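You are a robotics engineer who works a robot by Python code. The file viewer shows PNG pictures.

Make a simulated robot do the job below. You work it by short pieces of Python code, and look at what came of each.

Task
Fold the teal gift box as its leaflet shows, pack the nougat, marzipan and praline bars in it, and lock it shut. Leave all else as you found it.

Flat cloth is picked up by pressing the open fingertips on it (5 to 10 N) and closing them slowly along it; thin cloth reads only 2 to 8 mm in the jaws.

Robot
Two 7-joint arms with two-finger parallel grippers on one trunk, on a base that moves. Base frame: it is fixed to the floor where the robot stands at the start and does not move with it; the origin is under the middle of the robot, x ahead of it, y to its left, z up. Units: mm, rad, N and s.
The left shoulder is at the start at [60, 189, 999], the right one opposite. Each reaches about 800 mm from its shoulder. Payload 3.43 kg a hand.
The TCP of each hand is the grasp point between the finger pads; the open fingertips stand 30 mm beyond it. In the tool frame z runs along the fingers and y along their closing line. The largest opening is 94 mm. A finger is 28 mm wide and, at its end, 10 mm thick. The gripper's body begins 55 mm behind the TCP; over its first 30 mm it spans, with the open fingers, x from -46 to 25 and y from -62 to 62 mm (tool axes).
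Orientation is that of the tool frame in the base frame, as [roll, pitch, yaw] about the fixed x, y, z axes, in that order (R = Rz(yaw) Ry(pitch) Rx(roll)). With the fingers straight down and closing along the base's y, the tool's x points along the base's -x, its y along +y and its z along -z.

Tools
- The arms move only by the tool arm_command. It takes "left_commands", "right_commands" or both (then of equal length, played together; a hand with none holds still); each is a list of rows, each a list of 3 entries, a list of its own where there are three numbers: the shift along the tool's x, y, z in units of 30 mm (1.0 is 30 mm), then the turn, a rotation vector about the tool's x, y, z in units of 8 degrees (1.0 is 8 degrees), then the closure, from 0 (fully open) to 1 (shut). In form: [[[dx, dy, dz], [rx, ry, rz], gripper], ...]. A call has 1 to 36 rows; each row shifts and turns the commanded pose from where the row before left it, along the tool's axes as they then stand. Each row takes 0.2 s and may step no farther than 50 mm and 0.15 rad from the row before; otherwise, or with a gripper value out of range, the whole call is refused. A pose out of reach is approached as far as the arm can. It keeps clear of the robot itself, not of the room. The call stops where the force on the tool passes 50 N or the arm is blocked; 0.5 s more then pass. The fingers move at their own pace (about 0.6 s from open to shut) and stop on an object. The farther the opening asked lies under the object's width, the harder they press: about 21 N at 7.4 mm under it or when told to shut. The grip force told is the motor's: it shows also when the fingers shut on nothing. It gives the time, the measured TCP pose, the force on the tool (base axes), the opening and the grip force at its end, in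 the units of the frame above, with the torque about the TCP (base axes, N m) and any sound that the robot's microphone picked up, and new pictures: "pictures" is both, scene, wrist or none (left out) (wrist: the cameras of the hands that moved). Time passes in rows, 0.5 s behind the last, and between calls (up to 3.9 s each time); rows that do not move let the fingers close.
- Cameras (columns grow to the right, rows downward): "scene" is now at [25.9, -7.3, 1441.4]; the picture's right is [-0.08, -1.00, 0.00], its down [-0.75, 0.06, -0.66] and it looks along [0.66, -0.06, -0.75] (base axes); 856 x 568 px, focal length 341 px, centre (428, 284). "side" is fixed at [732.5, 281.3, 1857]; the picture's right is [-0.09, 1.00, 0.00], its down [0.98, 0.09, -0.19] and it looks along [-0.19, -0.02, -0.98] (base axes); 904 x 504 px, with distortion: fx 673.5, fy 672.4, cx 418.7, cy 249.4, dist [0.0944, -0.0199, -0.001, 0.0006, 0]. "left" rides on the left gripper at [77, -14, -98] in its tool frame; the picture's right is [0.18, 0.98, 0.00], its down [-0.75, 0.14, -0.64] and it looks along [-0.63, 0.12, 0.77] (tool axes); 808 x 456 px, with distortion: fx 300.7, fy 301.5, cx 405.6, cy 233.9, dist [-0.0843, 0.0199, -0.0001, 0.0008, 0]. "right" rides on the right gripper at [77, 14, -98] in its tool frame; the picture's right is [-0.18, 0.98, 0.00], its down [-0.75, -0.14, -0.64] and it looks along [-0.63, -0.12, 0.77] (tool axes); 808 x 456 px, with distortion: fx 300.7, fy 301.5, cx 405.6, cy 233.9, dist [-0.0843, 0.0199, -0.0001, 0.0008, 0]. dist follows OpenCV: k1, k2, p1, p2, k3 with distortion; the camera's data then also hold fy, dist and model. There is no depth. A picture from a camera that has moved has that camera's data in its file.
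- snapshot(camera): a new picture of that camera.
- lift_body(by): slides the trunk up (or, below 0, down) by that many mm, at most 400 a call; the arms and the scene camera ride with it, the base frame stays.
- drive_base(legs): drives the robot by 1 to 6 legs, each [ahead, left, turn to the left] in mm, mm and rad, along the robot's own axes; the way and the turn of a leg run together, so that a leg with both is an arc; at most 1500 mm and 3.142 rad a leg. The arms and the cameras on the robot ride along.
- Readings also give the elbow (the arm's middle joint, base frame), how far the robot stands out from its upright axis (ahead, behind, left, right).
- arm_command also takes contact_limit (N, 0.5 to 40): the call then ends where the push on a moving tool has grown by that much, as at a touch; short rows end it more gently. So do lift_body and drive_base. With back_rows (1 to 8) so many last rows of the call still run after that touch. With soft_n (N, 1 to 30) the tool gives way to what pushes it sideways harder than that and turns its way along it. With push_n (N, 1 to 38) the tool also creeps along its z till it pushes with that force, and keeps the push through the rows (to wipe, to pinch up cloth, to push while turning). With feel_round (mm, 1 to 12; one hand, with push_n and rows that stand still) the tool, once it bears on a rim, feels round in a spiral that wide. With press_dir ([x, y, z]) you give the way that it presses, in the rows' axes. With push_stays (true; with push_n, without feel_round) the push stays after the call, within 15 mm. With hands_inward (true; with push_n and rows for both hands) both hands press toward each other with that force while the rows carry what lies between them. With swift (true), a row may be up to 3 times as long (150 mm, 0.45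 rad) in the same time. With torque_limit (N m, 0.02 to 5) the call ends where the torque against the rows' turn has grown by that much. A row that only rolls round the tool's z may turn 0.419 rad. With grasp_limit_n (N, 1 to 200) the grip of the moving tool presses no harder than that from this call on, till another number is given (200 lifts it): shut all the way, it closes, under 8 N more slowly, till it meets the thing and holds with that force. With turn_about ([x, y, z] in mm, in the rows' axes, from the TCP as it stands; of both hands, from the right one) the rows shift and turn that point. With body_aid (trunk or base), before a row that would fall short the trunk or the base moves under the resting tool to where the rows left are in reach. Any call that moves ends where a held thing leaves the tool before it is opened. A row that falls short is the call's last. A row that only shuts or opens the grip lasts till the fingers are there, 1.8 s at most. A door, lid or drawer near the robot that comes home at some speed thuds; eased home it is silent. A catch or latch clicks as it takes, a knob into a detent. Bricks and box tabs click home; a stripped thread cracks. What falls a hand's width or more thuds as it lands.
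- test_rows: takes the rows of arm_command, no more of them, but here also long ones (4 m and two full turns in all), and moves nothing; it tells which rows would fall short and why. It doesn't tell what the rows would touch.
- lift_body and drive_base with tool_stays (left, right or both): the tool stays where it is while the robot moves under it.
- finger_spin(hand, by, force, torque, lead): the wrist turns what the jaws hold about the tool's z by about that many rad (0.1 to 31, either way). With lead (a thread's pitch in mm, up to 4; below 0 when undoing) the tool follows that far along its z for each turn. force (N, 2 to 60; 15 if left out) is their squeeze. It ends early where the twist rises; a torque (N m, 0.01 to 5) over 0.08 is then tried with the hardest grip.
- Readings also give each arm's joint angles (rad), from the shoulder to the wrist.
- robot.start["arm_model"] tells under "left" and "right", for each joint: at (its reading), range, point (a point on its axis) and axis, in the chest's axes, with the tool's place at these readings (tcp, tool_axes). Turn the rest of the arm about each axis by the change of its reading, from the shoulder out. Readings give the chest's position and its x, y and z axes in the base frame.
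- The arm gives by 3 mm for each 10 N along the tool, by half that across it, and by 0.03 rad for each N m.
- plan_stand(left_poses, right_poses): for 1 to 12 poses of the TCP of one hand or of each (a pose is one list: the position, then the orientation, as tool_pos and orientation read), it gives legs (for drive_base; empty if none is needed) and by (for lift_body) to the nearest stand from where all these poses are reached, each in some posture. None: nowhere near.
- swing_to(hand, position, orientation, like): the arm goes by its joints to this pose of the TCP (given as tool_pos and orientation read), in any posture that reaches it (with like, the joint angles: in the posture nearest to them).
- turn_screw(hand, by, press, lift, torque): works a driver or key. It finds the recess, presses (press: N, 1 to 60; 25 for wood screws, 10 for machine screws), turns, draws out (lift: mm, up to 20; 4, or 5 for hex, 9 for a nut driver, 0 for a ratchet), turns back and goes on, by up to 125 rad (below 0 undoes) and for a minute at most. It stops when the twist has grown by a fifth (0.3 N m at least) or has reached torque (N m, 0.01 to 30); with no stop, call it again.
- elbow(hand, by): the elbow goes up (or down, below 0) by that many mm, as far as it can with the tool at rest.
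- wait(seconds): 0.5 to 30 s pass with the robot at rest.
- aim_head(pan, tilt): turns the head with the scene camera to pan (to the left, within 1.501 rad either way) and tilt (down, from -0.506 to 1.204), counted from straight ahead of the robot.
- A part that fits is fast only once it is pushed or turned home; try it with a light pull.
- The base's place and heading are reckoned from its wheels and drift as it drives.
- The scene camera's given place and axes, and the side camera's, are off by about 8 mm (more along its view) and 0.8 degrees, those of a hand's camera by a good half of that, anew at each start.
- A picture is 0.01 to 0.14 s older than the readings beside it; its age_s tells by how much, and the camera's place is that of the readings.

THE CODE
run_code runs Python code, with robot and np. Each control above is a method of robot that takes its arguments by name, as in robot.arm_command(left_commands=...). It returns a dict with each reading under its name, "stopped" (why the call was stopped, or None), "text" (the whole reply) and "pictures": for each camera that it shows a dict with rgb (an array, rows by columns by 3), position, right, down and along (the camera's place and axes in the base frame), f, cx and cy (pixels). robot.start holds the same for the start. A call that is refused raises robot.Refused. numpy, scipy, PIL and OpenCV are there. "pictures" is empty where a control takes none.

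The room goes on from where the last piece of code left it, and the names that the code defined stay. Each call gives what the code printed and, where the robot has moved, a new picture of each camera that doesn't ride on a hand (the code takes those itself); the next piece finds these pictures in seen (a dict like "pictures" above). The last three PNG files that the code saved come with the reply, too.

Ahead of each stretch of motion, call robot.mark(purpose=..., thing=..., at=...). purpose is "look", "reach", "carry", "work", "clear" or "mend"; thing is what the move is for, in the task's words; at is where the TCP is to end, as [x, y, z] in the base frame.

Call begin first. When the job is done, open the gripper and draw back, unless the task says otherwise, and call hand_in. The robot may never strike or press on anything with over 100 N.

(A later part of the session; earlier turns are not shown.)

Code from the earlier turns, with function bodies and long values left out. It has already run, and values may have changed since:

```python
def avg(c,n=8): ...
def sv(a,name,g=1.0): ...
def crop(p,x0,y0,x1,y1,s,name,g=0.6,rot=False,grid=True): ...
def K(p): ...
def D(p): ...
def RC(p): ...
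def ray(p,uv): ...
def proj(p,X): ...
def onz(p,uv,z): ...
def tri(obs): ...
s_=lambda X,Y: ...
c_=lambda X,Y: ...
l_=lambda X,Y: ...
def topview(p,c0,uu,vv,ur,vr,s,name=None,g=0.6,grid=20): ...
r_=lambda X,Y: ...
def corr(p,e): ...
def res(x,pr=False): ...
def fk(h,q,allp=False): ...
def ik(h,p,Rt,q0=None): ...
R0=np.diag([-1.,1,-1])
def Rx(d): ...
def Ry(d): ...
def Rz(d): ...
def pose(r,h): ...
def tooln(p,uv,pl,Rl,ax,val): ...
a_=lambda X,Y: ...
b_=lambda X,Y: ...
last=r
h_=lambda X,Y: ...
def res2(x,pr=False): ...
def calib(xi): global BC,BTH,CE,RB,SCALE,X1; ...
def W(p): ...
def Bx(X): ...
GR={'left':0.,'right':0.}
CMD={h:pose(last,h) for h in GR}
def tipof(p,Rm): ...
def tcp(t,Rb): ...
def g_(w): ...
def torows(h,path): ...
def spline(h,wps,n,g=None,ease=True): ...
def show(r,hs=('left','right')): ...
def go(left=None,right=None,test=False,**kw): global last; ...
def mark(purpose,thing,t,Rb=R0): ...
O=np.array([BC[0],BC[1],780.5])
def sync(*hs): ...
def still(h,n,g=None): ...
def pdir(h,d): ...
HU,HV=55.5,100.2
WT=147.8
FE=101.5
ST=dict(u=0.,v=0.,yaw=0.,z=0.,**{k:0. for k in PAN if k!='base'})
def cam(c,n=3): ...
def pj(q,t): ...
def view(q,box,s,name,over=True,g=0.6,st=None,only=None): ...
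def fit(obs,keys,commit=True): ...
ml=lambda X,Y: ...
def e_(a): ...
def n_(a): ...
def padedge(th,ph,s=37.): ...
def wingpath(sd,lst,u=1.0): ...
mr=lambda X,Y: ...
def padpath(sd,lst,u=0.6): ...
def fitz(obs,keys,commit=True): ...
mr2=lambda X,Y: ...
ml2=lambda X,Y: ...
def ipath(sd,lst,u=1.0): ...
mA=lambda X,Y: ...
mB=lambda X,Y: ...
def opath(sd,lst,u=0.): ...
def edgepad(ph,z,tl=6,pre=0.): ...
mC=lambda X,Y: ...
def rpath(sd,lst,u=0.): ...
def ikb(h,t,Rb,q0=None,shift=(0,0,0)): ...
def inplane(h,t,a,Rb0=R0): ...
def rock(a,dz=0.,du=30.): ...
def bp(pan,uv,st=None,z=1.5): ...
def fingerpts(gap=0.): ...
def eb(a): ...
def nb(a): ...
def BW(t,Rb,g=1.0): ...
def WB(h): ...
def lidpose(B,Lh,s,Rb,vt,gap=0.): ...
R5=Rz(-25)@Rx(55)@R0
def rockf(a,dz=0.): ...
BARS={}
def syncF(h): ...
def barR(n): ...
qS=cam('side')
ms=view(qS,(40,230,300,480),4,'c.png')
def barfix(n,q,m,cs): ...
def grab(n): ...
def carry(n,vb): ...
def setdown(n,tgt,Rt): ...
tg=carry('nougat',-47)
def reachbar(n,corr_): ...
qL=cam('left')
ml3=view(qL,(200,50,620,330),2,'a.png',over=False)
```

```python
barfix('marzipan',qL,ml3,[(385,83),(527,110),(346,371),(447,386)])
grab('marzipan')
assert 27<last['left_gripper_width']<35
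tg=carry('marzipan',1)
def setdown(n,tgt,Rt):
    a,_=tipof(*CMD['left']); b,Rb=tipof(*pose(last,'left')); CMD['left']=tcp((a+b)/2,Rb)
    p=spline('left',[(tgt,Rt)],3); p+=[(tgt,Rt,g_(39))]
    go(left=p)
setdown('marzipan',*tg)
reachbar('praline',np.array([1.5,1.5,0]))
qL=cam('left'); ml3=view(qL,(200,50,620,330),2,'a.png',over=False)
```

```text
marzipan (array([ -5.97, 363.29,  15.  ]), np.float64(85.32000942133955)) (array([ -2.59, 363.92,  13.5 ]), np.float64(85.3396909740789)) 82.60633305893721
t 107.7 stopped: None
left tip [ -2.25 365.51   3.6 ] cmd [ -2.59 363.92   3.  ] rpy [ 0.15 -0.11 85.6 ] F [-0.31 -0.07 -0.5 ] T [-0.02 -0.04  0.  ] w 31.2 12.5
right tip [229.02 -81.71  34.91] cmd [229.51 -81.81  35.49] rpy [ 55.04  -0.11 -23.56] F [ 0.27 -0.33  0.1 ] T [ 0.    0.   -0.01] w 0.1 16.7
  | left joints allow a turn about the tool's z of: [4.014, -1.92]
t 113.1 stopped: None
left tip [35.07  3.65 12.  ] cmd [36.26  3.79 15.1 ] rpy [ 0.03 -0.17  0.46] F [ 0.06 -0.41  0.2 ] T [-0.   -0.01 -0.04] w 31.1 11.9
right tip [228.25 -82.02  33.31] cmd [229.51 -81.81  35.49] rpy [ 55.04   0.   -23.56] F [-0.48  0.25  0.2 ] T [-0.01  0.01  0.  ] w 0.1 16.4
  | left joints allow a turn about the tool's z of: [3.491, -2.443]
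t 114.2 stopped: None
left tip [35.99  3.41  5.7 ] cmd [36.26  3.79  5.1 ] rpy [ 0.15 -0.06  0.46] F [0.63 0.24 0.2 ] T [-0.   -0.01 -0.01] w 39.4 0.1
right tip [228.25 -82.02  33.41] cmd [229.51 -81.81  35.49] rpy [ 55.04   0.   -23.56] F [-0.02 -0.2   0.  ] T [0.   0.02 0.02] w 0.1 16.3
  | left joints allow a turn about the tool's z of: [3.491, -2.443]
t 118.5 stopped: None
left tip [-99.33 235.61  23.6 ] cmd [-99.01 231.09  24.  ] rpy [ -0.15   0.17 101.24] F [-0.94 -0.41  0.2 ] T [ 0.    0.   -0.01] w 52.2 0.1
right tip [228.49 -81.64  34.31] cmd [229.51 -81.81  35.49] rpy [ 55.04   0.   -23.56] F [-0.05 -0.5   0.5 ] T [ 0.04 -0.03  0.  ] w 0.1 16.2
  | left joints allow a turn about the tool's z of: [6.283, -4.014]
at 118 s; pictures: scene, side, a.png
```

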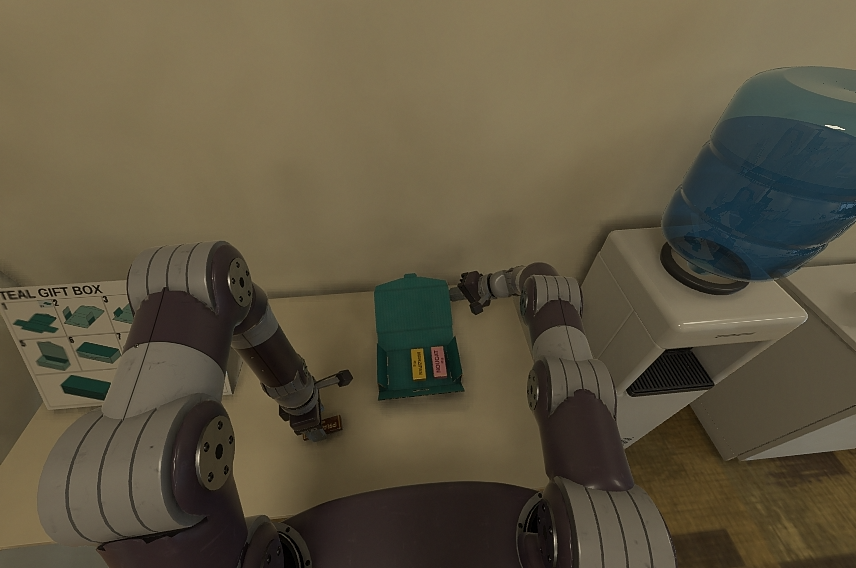

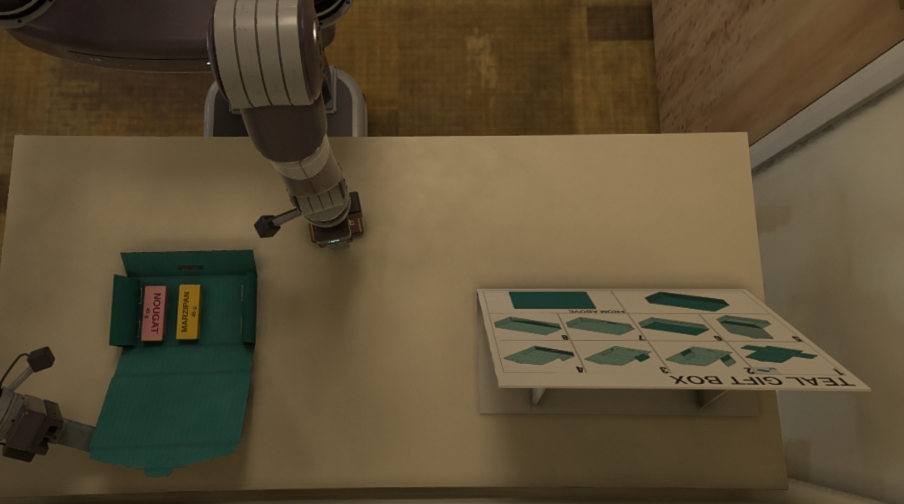

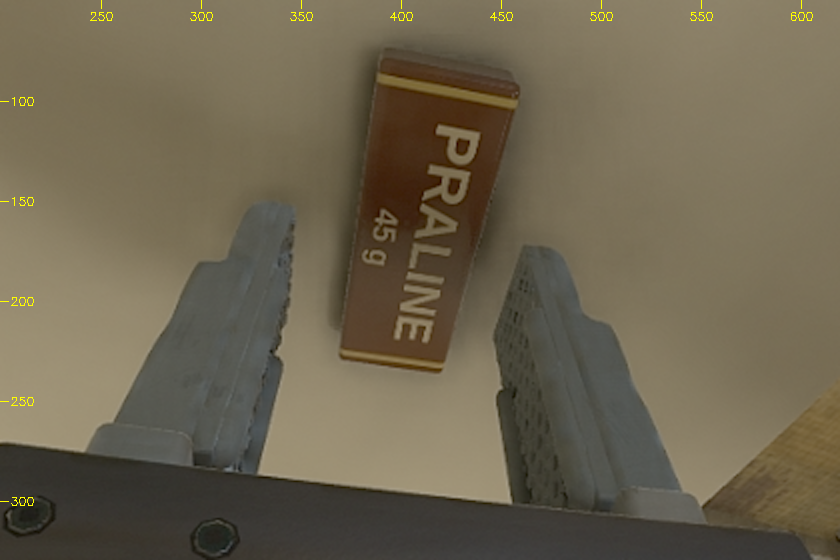

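```python
barfix('praline',qL,ml3,[(377,57),(522,86),(338,358),(442,374)])
grab('praline'); print(last['left_joint angles'])
assert 27<last['left_gripper_width']<35
n='praline'; t0,Rb=tipof(*pose(last,'left')); off=(t0-BARS[n][0])@(-Rb[:,0]); tgt,Rt,_=BW([4+off,48.5,t0[2]+1.5],R0); sync('left')
w=[(t0+[10,-2,26],Rb),([-15,175,68],Rz(55)@R0),(tgt*[1,1,0]+[0,14,66],Rz(4)@Rt),(tgt+[0,0,30],Rt),(tgt+[0,0,14],Rt)]
p=spline('left',w,18); go(left=p,test=True)
q=None
for a in p:
    q,e=ikb('left',a[0],a[1],q)
print(q,e)
```

```text
praline (array([-100.51,  229.59,   15.  ]), np.float64(101.29619644518355)) (array([-96.2 , 229.69,  13.5 ]), np.float64(101.46020020983858)) 82.20400997926549
t 121.2 stopped: None
left tip [-96.94 226.69   5.4 ] cmd [-96.2  229.69   3.  ] rpy [  0.26  -0.06 101.64] F [-0.86  0.49  1.1 ] T [-0.01  0.   -0.03] w 31.3 12.5
right tip [228.42 -81.65  34.51] cmd [229.51 -81.81  35.49] rpy [ 55.04  -0.11 -23.56] F [-0.1   0.01 -0.2 ] T [ 0.03 -0.01 -0.02] w 0.1 16.9
  | left joints allow a turn about the tool's z of: [6.283, -4.014]
[0.024, 0.545, 0.75, 1.852, 0.25, -0.002, 1.487]
every row is in reach
[-0.4   0.86  0.44  1.36 -0.    0.48  0.4 ] 2.46384287612745e-05
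at 121 s; pictures: scene, side
```

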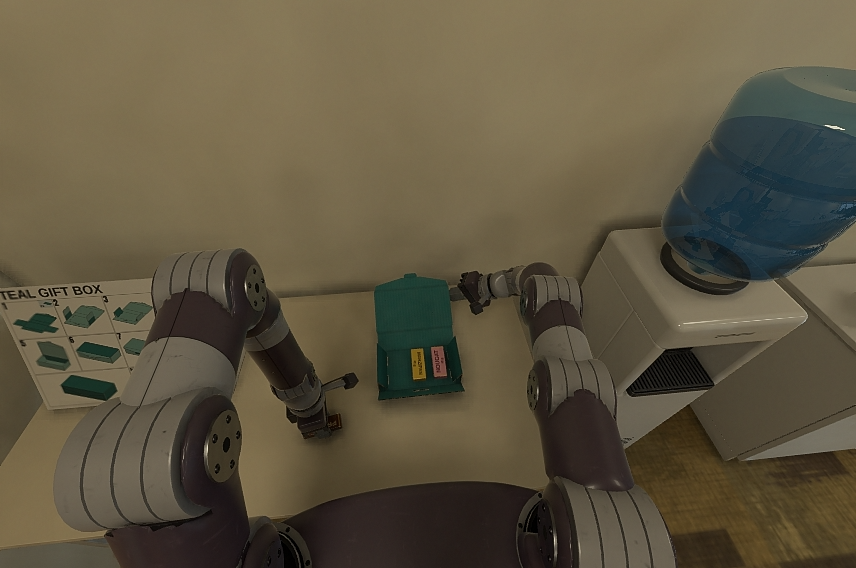

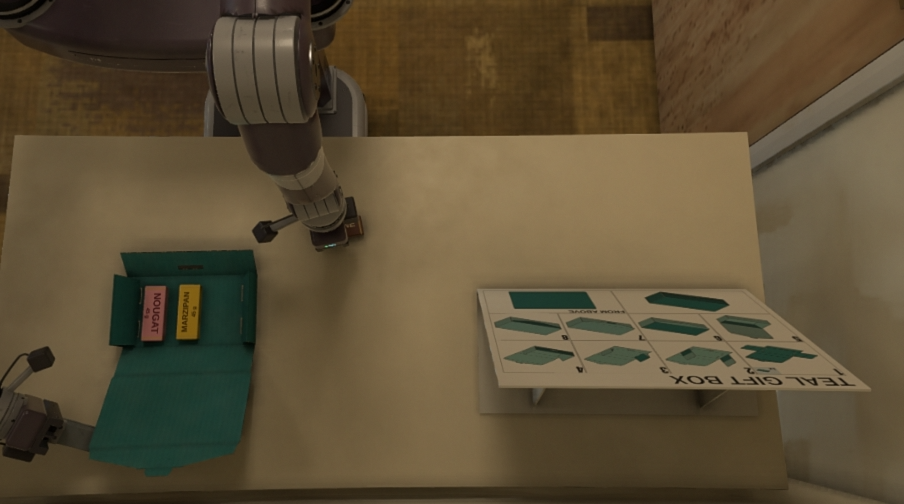

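```python
mark('carry','praline bar',tgt,Rt)
go(left=p)
setdown('praline',tgt-[0,0,0.5],Rt); print(last['left_joint angles'],last['right_joint angles'])
qL=cam('left'); ml3=view(qL,(0,0,700,330),2,'a.png',only=['base','iR','iL','front'])
```

```text
t 125.4 stopped: None
left tip [32.06 48.48 20.6 ] cmd [31.43 51.25 20.9 ] rpy [-0.09  0.06  0.46] F [-0.02 -0.2  -0.3 ] T [-0.01  0.    0.  ] w 31.3 12.0
right tip [228.53 -82.14  34.66] cmd [229.51 -81.81  35.49] rpy [ 55.15  -0.11 -23.67] F [-0.58  0.26  0.3 ] T [ 0.    0.03 -0.03] w 0.1 16.2
  | left joints allow a turn about the tool's z of: [3.316, -2.618]
t 126.4 stopped: None
left tip [30.5  51.71  5.2 ] cmd [31.43 51.25  6.4 ] rpy [0.03 0.17 0.46] F [-0.07  0.31  0.  ] T [ 0.02 -0.01  0.  ] w 39.5 0.0
right tip [228.65 -82.14  34.43] cmd [229.51 -81.81  35.49] rpy [ 55.1    0.   -23.56] F [-0.02  0.81 -0.5 ] T [-0.02  0.   -0.01] w 0.1 16.2
  | left joints allow a turn about the tool's z of: [3.316, -2.618]
[-0.398, 1.077, 0.054, 1.604, 0.003, 0.408, 0.393] [0.195, 1.632, -0.213, 0.976, -1.876, -0.993, 2.478]
at 126 s; pictures: scene, side, a.png
```

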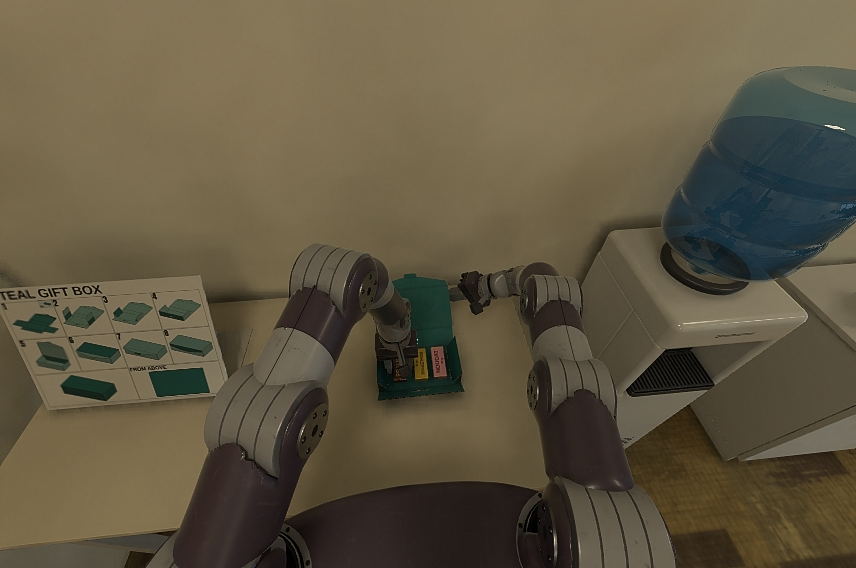

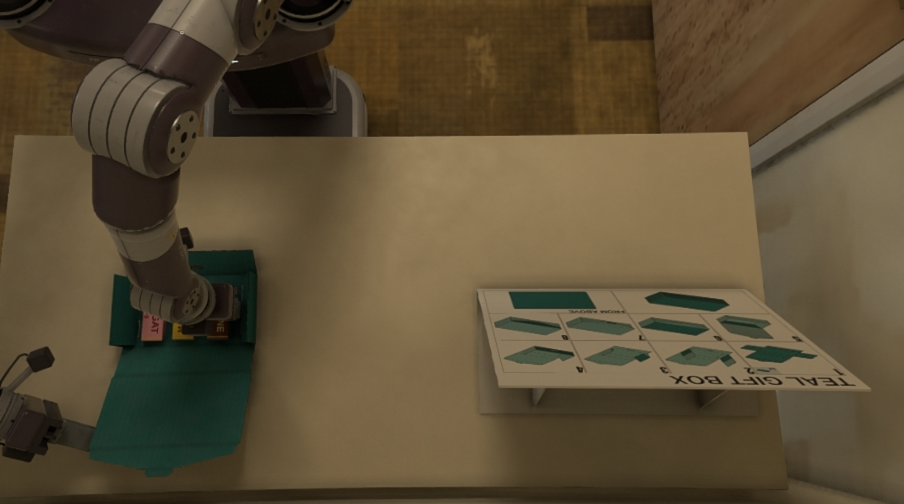

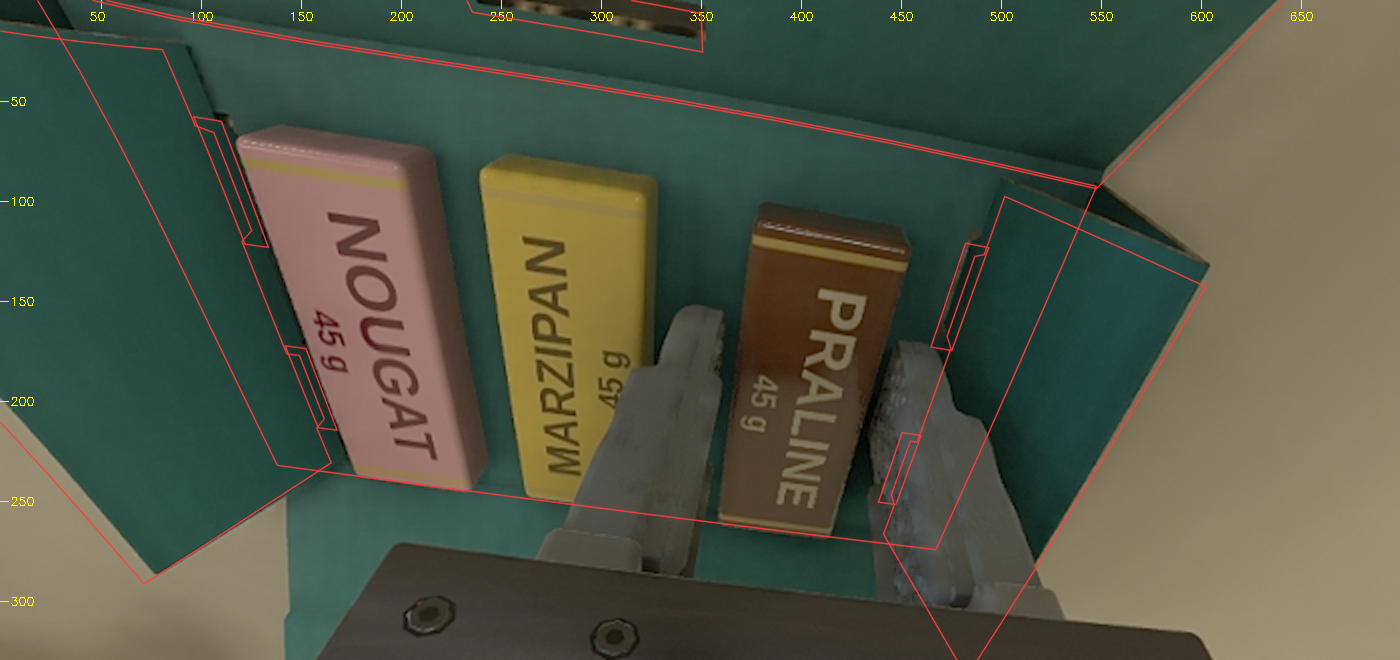

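```python
qs=cam('side'); qc=cam('scene'); ql=cam('left'); qr=cam('right')
print(ST)
m1=view(qs,(60,220,340,504),4,'a.png',over=True)
m2=view(qc,(380,170,600,320),5,'b.png',over=False)
m3=view(qr,(0,0,808,456),1.5,'c.png',over=True)
```

```text
{'u': np.float64(30.672501996554434), 'v': np.float64(2.740895826189159), 'yaw': np.float64(0.5232175302493937), 'z': 0.0, 'front': np.float64(41.306933294819686), 'back': 32, 'lid': 0, 'flap': 0.0, 'tongue': 0.0, 'oR': 91, 'iR': 156.5, 'oL': 91, 'iL': 156.5, 'pitch': 0}
at 126 s; pictures: a.png, b.png, c.png
```

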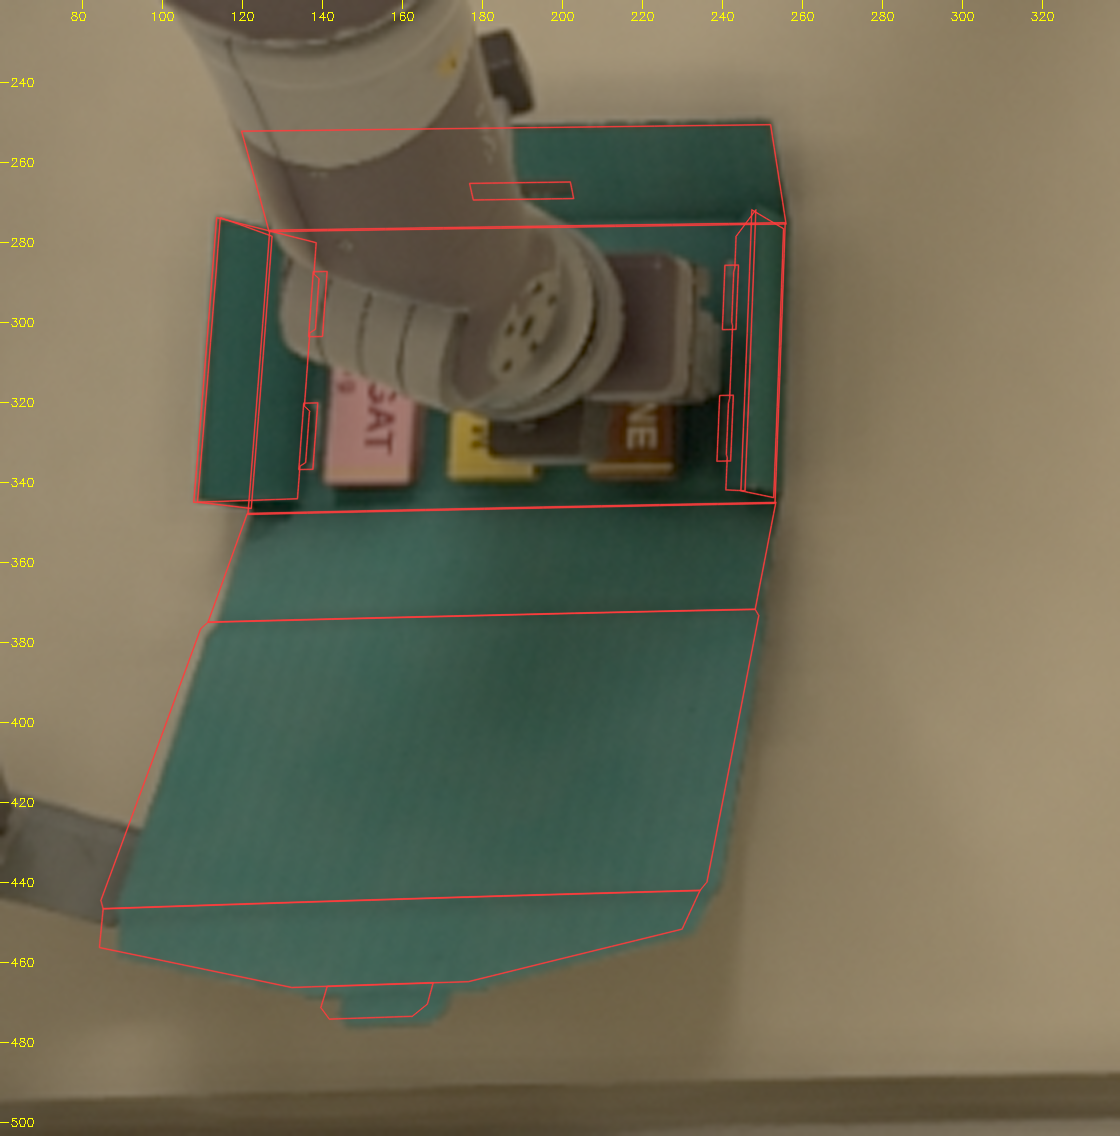

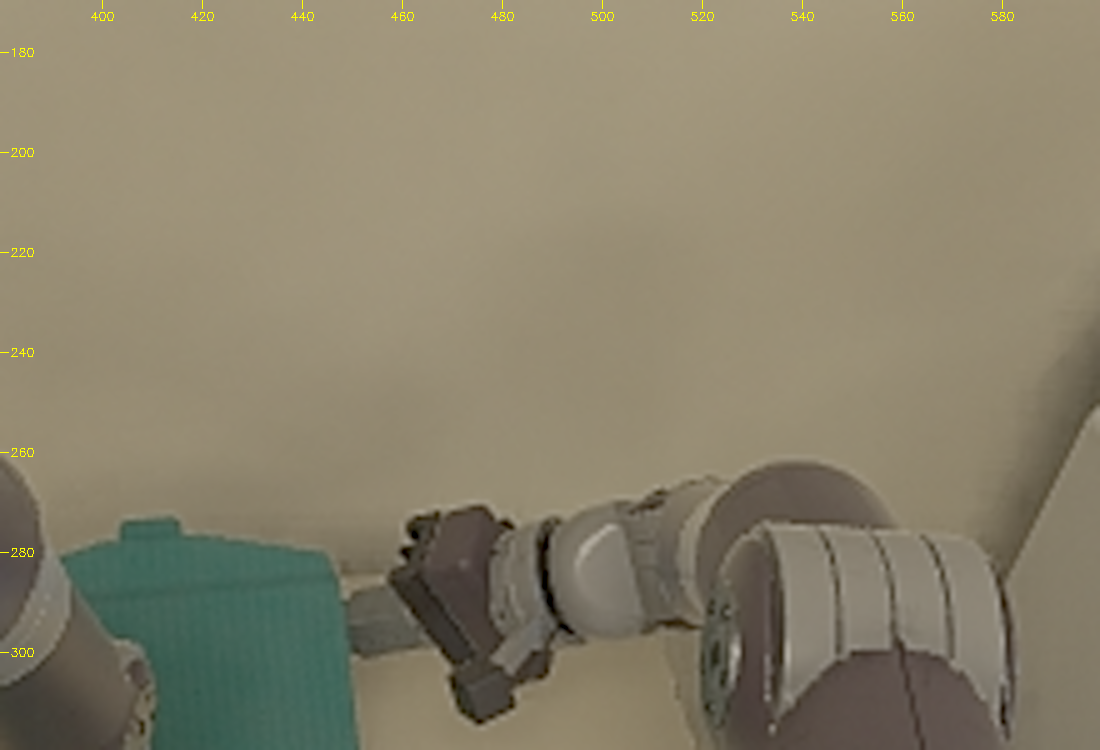

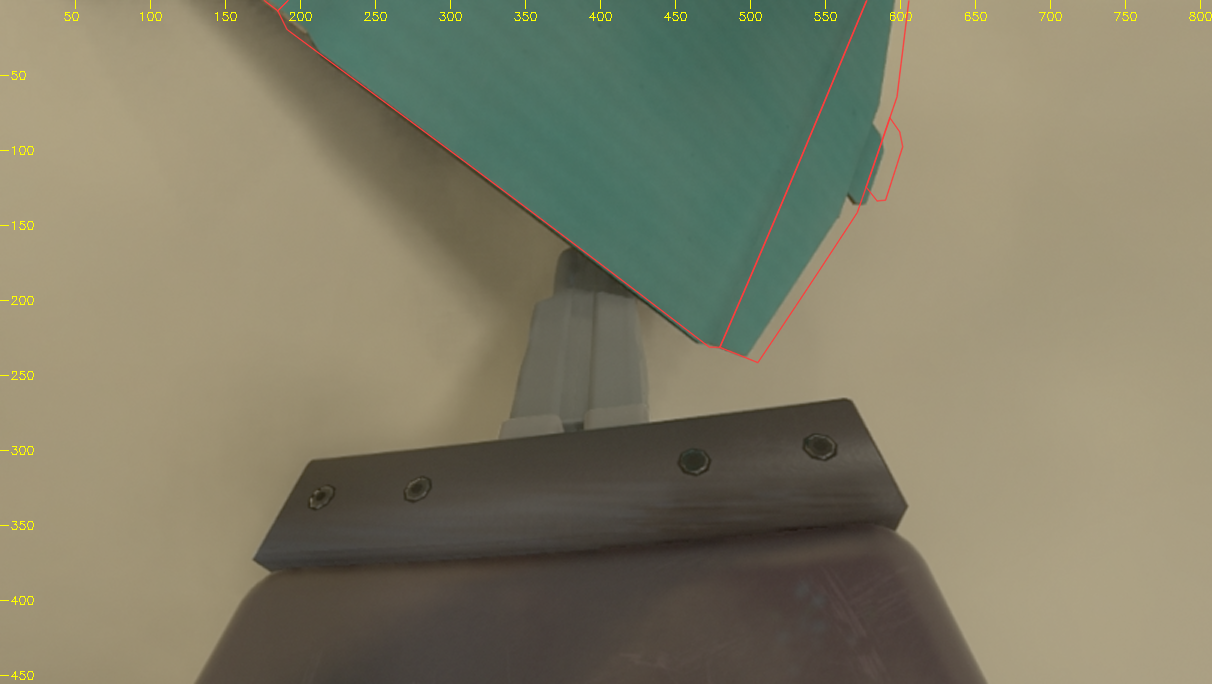

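```python
obs=[(qs,'flap',(232,-97),1.5,m1(118,950)),(qs,'flap',(232,97),1.5,m1(695,935)),
(qs,'tongue',(260.1,-13.5),1.5,m1(349,1027)),(qs,'tongue',(260.1,13.5),1.5,m1(430,1024)),
(qs,'front',(-101.5,100.5),1.5,m1(770,123)),(qs,'base',(55.5,100.5),1.5,m1(777,503)),
(qr,'flap',(232,-97),1.5,m3(745,356)),(qr,'tongue',(260.1,-13.5),1.5,m3(866,200)),(qr,'lid',(214.8,-102.3),1.5,m3(697,341))]
fitz(obs,['u','v','yaw','back','front'])
view(qs,(60,220,340,504),4,'a.png',over=True)
view(ql,(0,0,808,456),1.5,'b.png',over=True)
view(qr,(0,0,808,456),1.5,'c.png',over=True)
```

```text
{'u': 30.49, 'v': 3.59, 'yaw': 1.01, 'back': 29.81, 'front': 42.54} res [-1.   1.9 -0.4 -0.2 -1.1  0.3 -0.8  0.2 -0.  -0.   0.4 -0.7 -1.1 -0.6  0.4 -0.2  0.6 -0.4]
at 126 s; pictures: a.png, b.png, c.png
```

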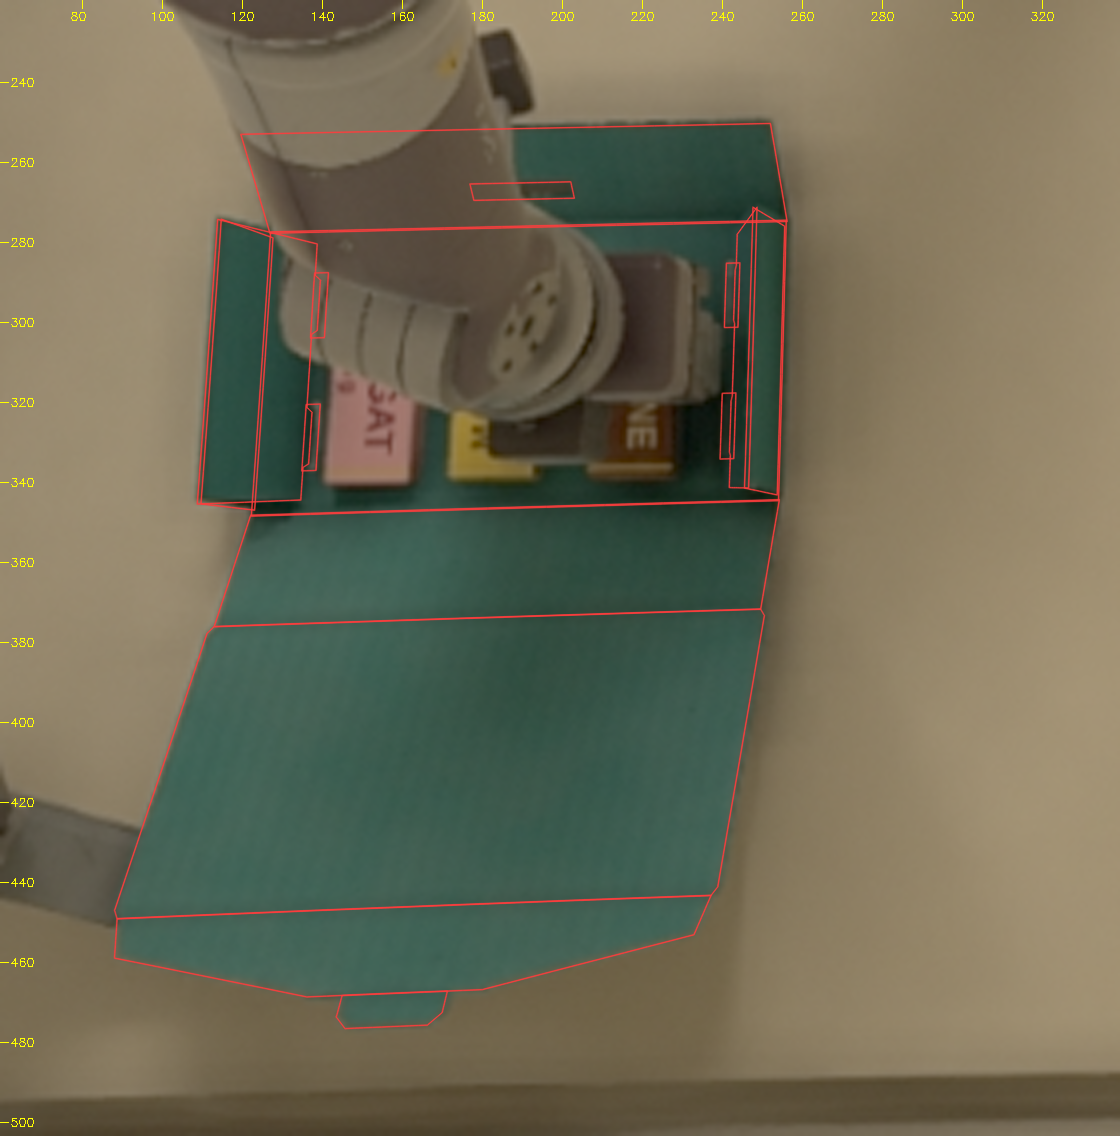

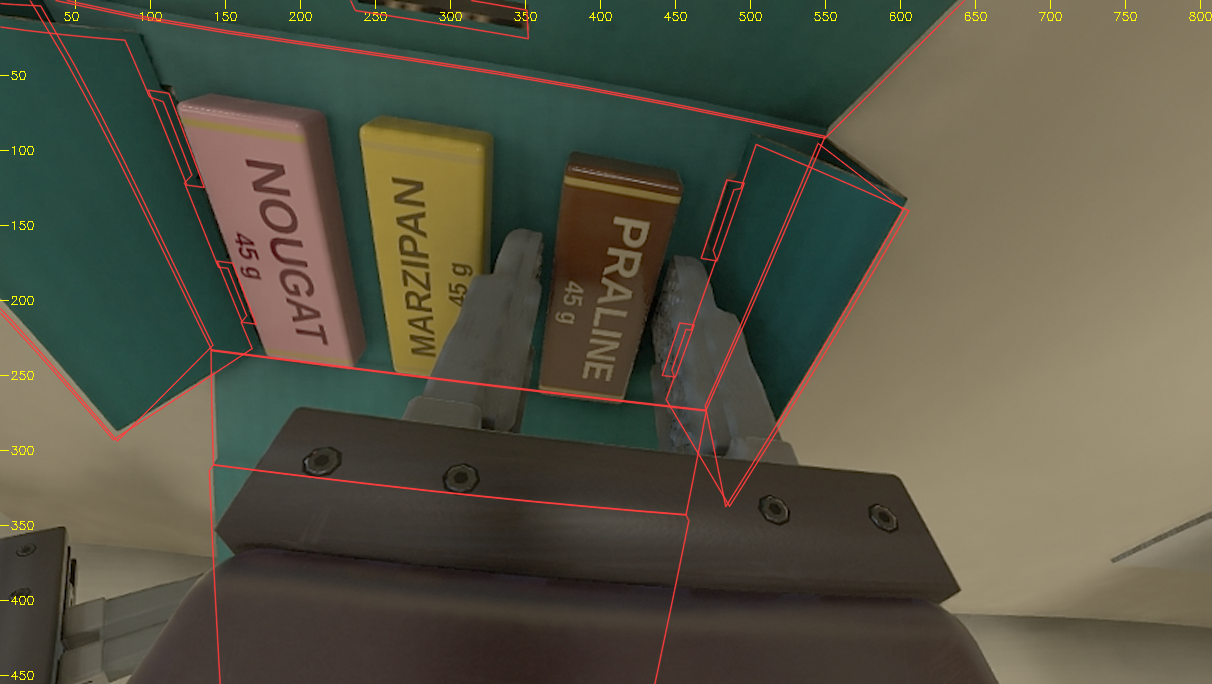

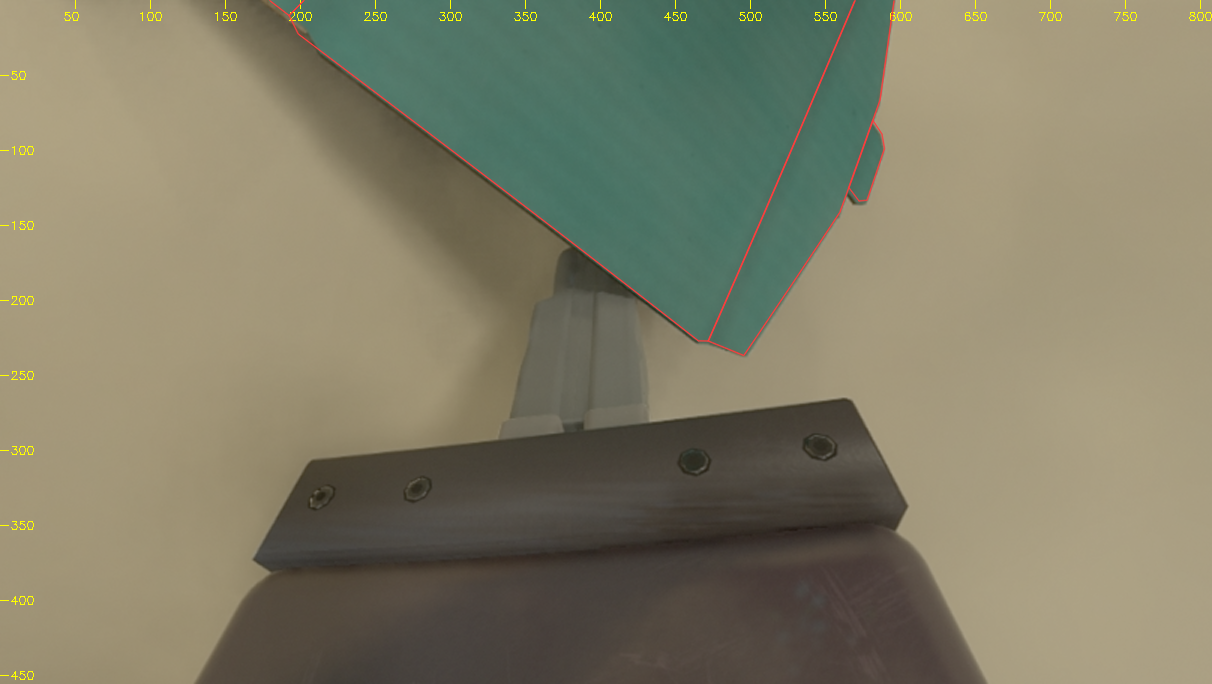

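```python
ST['u']=29.5
for h in ('left','right'): print(h,[np.round(j['range'],2) for j in robot.start['arm_model'][h]['joints']] if 'joints' in robot.start['arm_model'][h] else robot.start['arm_model'][h])
def H1(tilt,roll=25,yaw=-90): return Ry(-tilt)@Rx(-roll)@Rz(yaw)@R0
def track(h,path,q=None,every=1):
    q=np.array(last[h+'_joint angles']) if q is None else q
    for i,(t,Rb,g) in enumerate(path):
        q,e=ikb(h,t,Rb,q)
        if i%every==0 or i==len(path)-1: print(i,np.round(t),np.round(np.degrees(q)),np.round(e,1))
    return q
def spl(start,wps,n,g=1.0):
    sv=CMD['left']; CMD['left']=tcp(start[0],start[1]); p=spline('left',wps,n,g=g); CMD['left']=sv; return p
t0,Rb0=tipof(*CMD['left'])
for yaw in (-90,90):
    p=spline('left',[((30.5,52,50),Rb0),((20,80,90),H1(0,8,yaw*.3)),((-10,160,95),H1(0,25,yaw))],20)
    p+=spl(p[-1],[((-20,70,75),H1(0,25,yaw)),((-20,60,57),H1(0,25,yaw))],6)
    p+=spl(p[-1],[((-20,60,45),H1(42,25,yaw))],10)
    track('left',p,every=3)
    go(left=p,test=True)
```

```text
left {'at': [-0.14329, 0.25639, 0.02601, 1.89909, -0.00017, 0.96011, 0.14329], 'range': [[-2.25147, 2.25147], [-0.31416, 2.70526], [-0.45379, 1.65806], [0.03491, 2.56563], [-2.86234, 2.86234], [-2.00713, 0.95993], [-3.00197, 3.00197]], 'point': [[59.2, 188.9, -99.6], [59.1, 188.9, 0.4], [98.8, 183.2, 154.0], [175.5, 172.1, 296.9], [265.3, 159.1, 275.8], [414.6, 137.6, 170.4], [414.6, 137.6, 100.4]], 'axis': [[-0.0009, 0.0001, 1.0], [0.1428, 0.9898, 0.0], [0.1428, 0.9898, 0.0], [0.1428, 0.9898, 0.0], [-0.8114, 0.117, 0.5727], [0.1428, 0.9897, 0.0001], [-0.0009, 0.0, 1.0]], 'slides': [False, False, False, False, False, False, False], 'tcp': [414.8, 137.6, -34.6], 'tool_axes': [[-1.0, 0.0, -0.0009], [0.0, 1.0, 0.0], [0.0009, 0.0, -1.0]]}
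right {'at': [-0.1138, -0.15795, 0.21712, 2.18655, -0.00017, 0.89623, 0.1138], 'range': [[-2.25147, 2.25147], [-0.31416, 2.70526], [-0.45379, 1.65806], [0.03491, 2.56563], [-2.86234, 2.86234], [-2.00713, 0.95993], [-3.00197, 3.00197]], 'point': [[59.2, -188.8, -99.5], [59.1, -188.8, 0.5], [34.2, -191.6, 157.2], [77.7, -186.6, 313.7], [166.4, -176.4, 286.8], [309.2, -160.1, 172.0], [309.3, -160.1, 102.0]], 'axis': [[0.0009, -0.0001, -1.0], [-0.1136, 0.9935, -0.0002], [-0.1136, 0.9935, -0.0002], [-0.1136, 0.9935, -0.0002], [0.7763, 0.0887, -0.6241], [-0.1137, 0.9935, -0.0003], [0.0007, -0.0002, -1.0]], 'slides': [False, False, False, False, False, False, False], 'tcp': [309.4, -160.2, -33.0], 'tool_axes': [[-1.0, -0.0001, -0.0007], [-0.0001, 1.0, -0.0002], [0.0007, -0.0002, -1.0]]}
0 [31. 51. 25.] [-23.  59.   3.  93.   0.  25.  23.] 0.0
3 [29. 56. 66.] [-21.  52.   2.  98.   4.  26.  11.] 0.0
6 [22. 74. 88.] [-17.  47.   4. 103.  15.  25. -20.] 0.0
9 [14. 95. 92.] [-12.  42.   9. 106.  31.  22. -58.] 0.0
12 [  6. 118.  94.] [ -6.  36.  17. 105.  45.  23. -96.] 0.0
15 [ -2. 139.  95.] [   0.   33.   23.  103.   51.   28. -123.] 0.0
18 [ -8. 156.  95.] [   5.   33.   26.  101.   50.   32. -139.] 0.0
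21 [-16. 119.  92.] [  -0.   32.   28.  101.   55.   31. -142.] 0.0
24 [-20.  66.  71.] [  -9.   34.   31.   98.   65.   28. -143.] 0.0
27 [-20.  60.  55.] [ -10.   27.   45.   93.   82.   24. -161.] 0.0
30 [-20.  60.  51.] [ -12.   -4.   95.   65.   93.   20. -172.] 3.1
33 [-20.  60.  47.] [ -14.   -5.   95.   64.   92.   17. -172.] 51.4
35 [-20.  60.  45.] [ -16.   -5.   95.   64.   91.   15. -172.] 72.5
left hand would fall short: row 32, 33, 34, 35 (row 32: joint 3, 7 at its end (1 is at the shoulder); short by 5.0 mm and 0.105 rad; another posture of the arm reaches the last pose; with body_aid the robot looks for a place from which the rows are in reach)
0 [31. 51. 24.] [-23.  59.   3.  93.   0.  25.  23.] 0.0
3 [29. 56. 66.] [-21.  53.   2.  98.   4.  27.  24.] 0.0
6 [22. 75. 88.] [-17.  47.   3. 103.  16.  26.  25.] 0.0
9 [14. 96. 92.] [-11.  46.   4. 106.  27.  27.  27.] 0.0
12 [  6. 118.  94.] [ -5.  45.   5. 108.  37.  29.  30.] 0.0
15 [ -2. 139.  95.] [  1.  44.   6. 110.  46.  30.  32.] 0.0
18 [ -9. 156.  95.] [  5.  43.   7. 112.  52.  31.  34.] 0.0
21 [-16. 119.  92.] [ -0.  42.   9. 113.  60.  29.  33.] 0.0
24 [-20.  66.  71.] [ -9.  44.  12. 111.  71.  26.  31.] 0.0
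27 [-20.  60.  55.] [-10.  39.  25. 107.  93.  24.   7.] 0.0
30 [-20.  60.  51.] [-12.  22.  55.  98. 132.  28. -34.] 0.0
33 [-20.  60.  47.] [-15.  17.  70.  94. 156.  43. -60.] 0.0
35 [-20.  60.  45.] [-16.  18.  75.  92. 162.  52. -67.] 0.0
every row is in reach
at 126 s; pictures: scene, side
```

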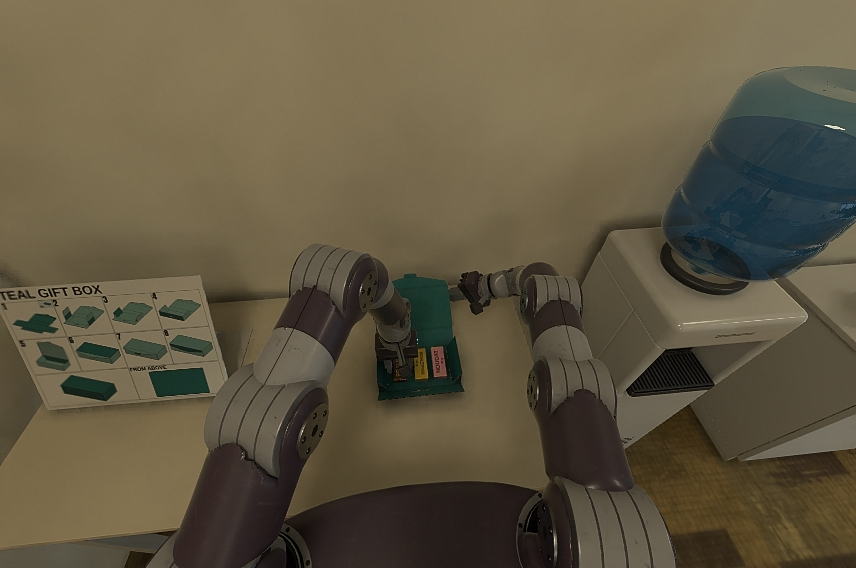

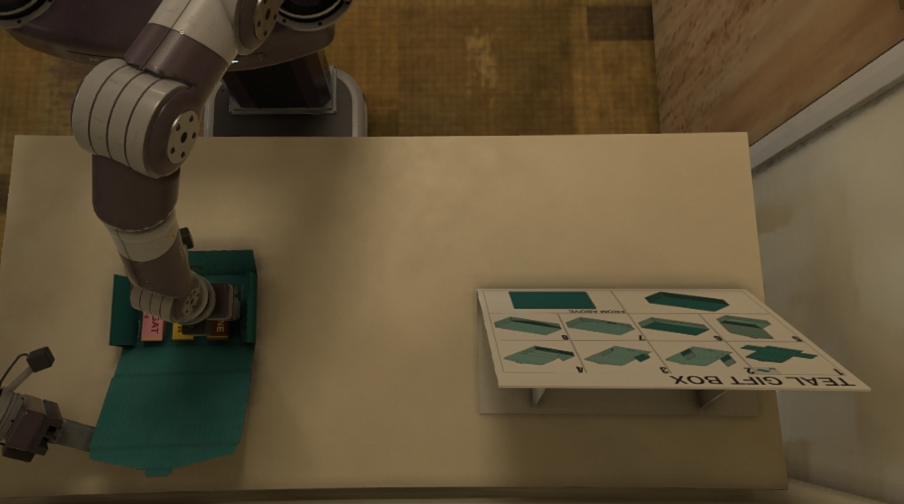

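```python
GAP=33.
def leftout(n=22,a3=38):
    w2=(24,70,80); w3=(14,98,95)
    return spline('left',[((30.5,52,30),Rb0),(w2,inplane('left',w2,20,Rz(-12)@R0)),(w3,inplane('left',w3,a3,Rz(-26)@R0)),((0,128,96),H1(20,32,-55)),((-14,148,90),H1(-8,27,-89))],n,g=lambda s: GR['left'] if s<0.4 else g_(GAP))
for a3 in (34,38,42):
    p=leftout(22,a3)
    p2=p+spl(p[-1],[((-20,50,75),H1(-10)),((-20,43,58),H1(-10))],5)
    p2+=spl(p2[-1],[((-18,43,45),H1(42))],9)
    if a3==38: track('left',p2,every=2)
    go(left=p2,test=True)
print(WB('right')[0], lidpose(30,0,88,R5,-88)[0])
for k in [(35,0,90),(55,15,90),(70,30,72),(80,50,66),(88,70,66),(90,90,66)]: print(k,lidpose(*k,R5,-88))
```

```text
every row is in reach
0 [31. 52. 24.] [-23.  59.   3.  93.   0.  25.  23.] 0.0
2 [29. 55. 50.] [-23.  52.   4. 101.  -2.  16.  21.] 0.0
4 [26. 64. 72.] [-22.  42.  13. 108. -14.   3.  26.] 0.0
6 [22. 76. 85.] [-21.  37.  17. 117.   3. -14.   2.] 0.0
8 [16. 93. 94.] [-19.  33.  23. 123.   1. -34.  -6.] 0.0
10 [ 11. 106.  95.] [-10.  33.  24. 125. -17. -40.  -8.] 0.0
12 [  6. 117.  96.] [ -1.  36.  20. 124. -43. -37.  -4.] 0.0
14 [  1. 127.  96.] [  5.  40.  14. 122. -70. -36.   6.] 0.0
16 [ -4. 135.  95.] [  7.  44.   7. 119. -96. -33.  22.] 0.0
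18 [ -9. 142.  93.] [   6.   48.    2.  116. -117.  -35.   36.] 0.0
20 [-13. 146.  91.] [   5.   50.   -1.  112. -131.  -38.   45.] 0.0
22 [-16. 123.  90.] [   1.   51.   -1.  111. -134.  -38.   49.] 0.0
24 [-20.  66.  82.] [  -8.   52.   -1.  110. -130.  -36.   55.] 0.0
26 [-20.  43.  58.] [ -11.   56.   -1.  107. -128.  -34.   55.] 0.0
28 [-20.  43.  56.] [ -12.   50.    7.  111. -106.  -26.   31.] 0.0
30 [-19.  43.  52.] [-14.  34.  33. 105. -64. -24. -14.] 0.0
32 [-19.  43.  49.] [-17.  25.  53. 101. -31. -35. -49.] 0.0
34 [-18.  43.  46.] [-19.  25.  61.  99. -17. -50. -64.] 0.0
35 [-18.  43.  45.] [-20.  26.  64.  98. -14. -55. -67.] 0.0
every row is in reach
left hand would fall short: row 9, 10 (row 9: joint 3 at its end (1 is at the shoulder); short by 10.0 mm and 0.105 rad; another posture of the arm reaches the last pose; with body_aid the robot looks for a place from which the rows are in reach)
[197.61 -89.22  34.43] [196.16 -88.    35.49]
(35, 0, 90) (array([191.44, -88.  ,  46.73]), array([-21.9 ,  32.96]))
(55, 15, 90) (array([136.82, -88.  ,  92.  ]), array([-21.9 ,  32.96]))
(70, 30, 72) (array([ 82.3 , -88.  , 113.99]), array([-21.91,   3.56]))
(80, 50, 66) (array([ 38.16, -88.  , 105.89]), array([-16.05,  -6.14]))
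(88, 70, 66) (array([ 11.7 , -88.  ,  81.43]), array([-15.41,  -6.59]))
(90, 90, 66) (array([  1.74, -88.  ,  56.79]), array([-12.24,  -6.59]))
at 126 s; pictures: scene, side
```

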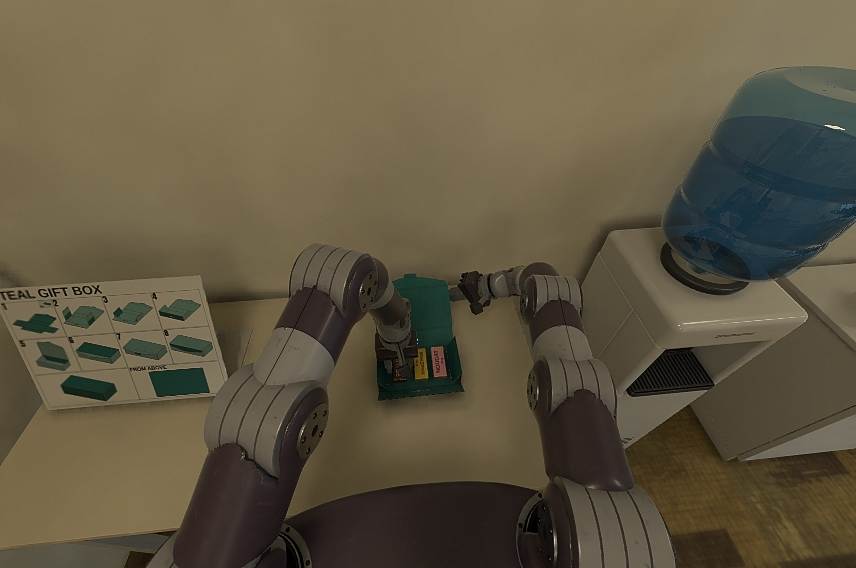

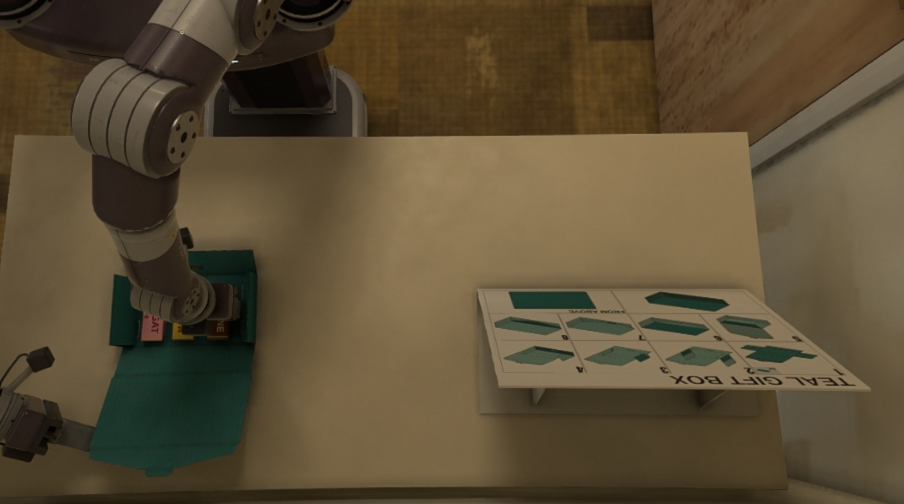

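```python
def leftout(n=22,a3=30):
    w2=(22,55.5,70); w3=(12,64,90)
    return spline('left',[((30.5,52,28),Rb0),(w2,inplane('left',w2,19,Rz(-10)@R0)),(w3,inplane('left',w3,a3,Rz(-22)@R0)),((0,108,96),H1(18,28,-55)),((-14,148,90),H1(-8,27,-89))],n,g=lambda s: GR['left'] if s<0.4 else g_(GAP))
for a3 in (28,31,34):
    p=leftout(22,a3)
    p2=p+spl(p[-1],[((-20,50,75),H1(-10)),((-20,43,58),H1(-10))],5)
    p2+=spl(p2[-1],[((-18,43,45),H1(42))],9)
    if a3==31: track('left',p[:12],every=1)
    go(left=p2,test=True)
KL=np.array([(30,0,89),(38,1,90),(55,15,90),(70,30,72),(82,48,66),(90,70,66),(92,82,66),(92,87.5,66)])
TL=np.array([lidpose(*k,R5,-88)[0] for k in KL]); print(TL)
pr=spline('right',[BW(t,R5)[:2] for t in TL[1:4]],16)
pr=still('right',6)+pr
pl=leftout(22,31)
go(left=pl,right=pr,test=True)
for a,b in zip(pl,pr): print(a[0].round(),b[0].round())
```

```text
every row is in reach
0 [31. 52. 23.] [-23.  59.   3.  93.   0.  24.  23.] 0.0
1 [30. 52. 35.] [-23.  56.   3.  96.  -0.  22.  22.] 0.0
2 [29. 53. 45.] [-23.  53.   4. 101.  -1.  16.  21.] 0.0
3 [27. 54. 54.] [-23.  50.   6. 105.  -3.  10.  20.] 0.0
4 [25. 54. 62.] [-23.  45.  10. 108.  -9.   3.  24.] 0.0
5 [22. 55. 70.] [-23.  42.  12. 112.   0.  -5.  12.] 0.0
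6 [19. 57. 78.] [-23.  40.  14. 116.   2. -12.   7.] 0.0
7 [15. 60. 86.] [-23.  37.  16. 120.   1. -20.   3.] 0.0
8 [12. 64. 90.] [-22.  36.  18. 123.  -1. -28.  -0.] 0.0
9 [ 9. 70. 92.] [-18.  36.  18. 124. -12. -28.   1.] 0.0
10 [ 7. 77. 93.] [-14.  36.  17. 124. -23. -29.   2.] 0.0
11 [ 6. 84. 95.] [-10.  37.  15. 125. -35. -30.   3.] 0.0
every row is in reach
every row is in reach
[[197.02 -88.    35.99]
 [186.19 -88.    53.83]
 [136.82 -88.    92.  ]
 [ 82.3  -88.   113.99]
 [ 36.48 -88.   106.16]
 [  9.15 -88.    79.32]
 [  3.65 -88.    63.66]
 [  3.22 -88.    57.34]]
every row is in reach
[31. 52. 23.] [230. -82.  35.]
[30. 52. 35.] [230. -82.  35.]
[29. 53. 45.] [230. -82.  35.]
[27. 54. 54.] [230. -82.  35.]
[25. 54. 62.] [230. -82.  35.]
[22. 55. 70.] [230. -82.  35.]
[19. 57. 78.] [227. -82.  40.]
[15. 60. 86.] [223. -81.  46.]
[12. 64. 90.] [218. -81.  52.]
[ 9. 70. 92.] [213. -81.  59.]
[ 7. 77. 93.] [205. -81.  66.]
[ 6. 84. 95.] [197. -81.  73.]
[ 4. 93. 95.] [188. -82.  79.]
[  2. 101.  96.] [179. -82.  86.]
[ -0. 108.  96.] [169. -82.  91.]
[ -2. 115.  96.] [160. -82.  96.]
[ -5. 122.  95.] [150. -82. 101.]
[ -7. 129.  94.] [141. -82. 105.]
[ -9. 134.  93.] [133. -83. 108.]
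[-11. 140.  92.] [125. -83. 111.]
[-13. 144.  91.] [119. -83. 113.]
[-14. 148.  90.] [113. -83. 114.]
at 126 s; pictures: scene, side
```

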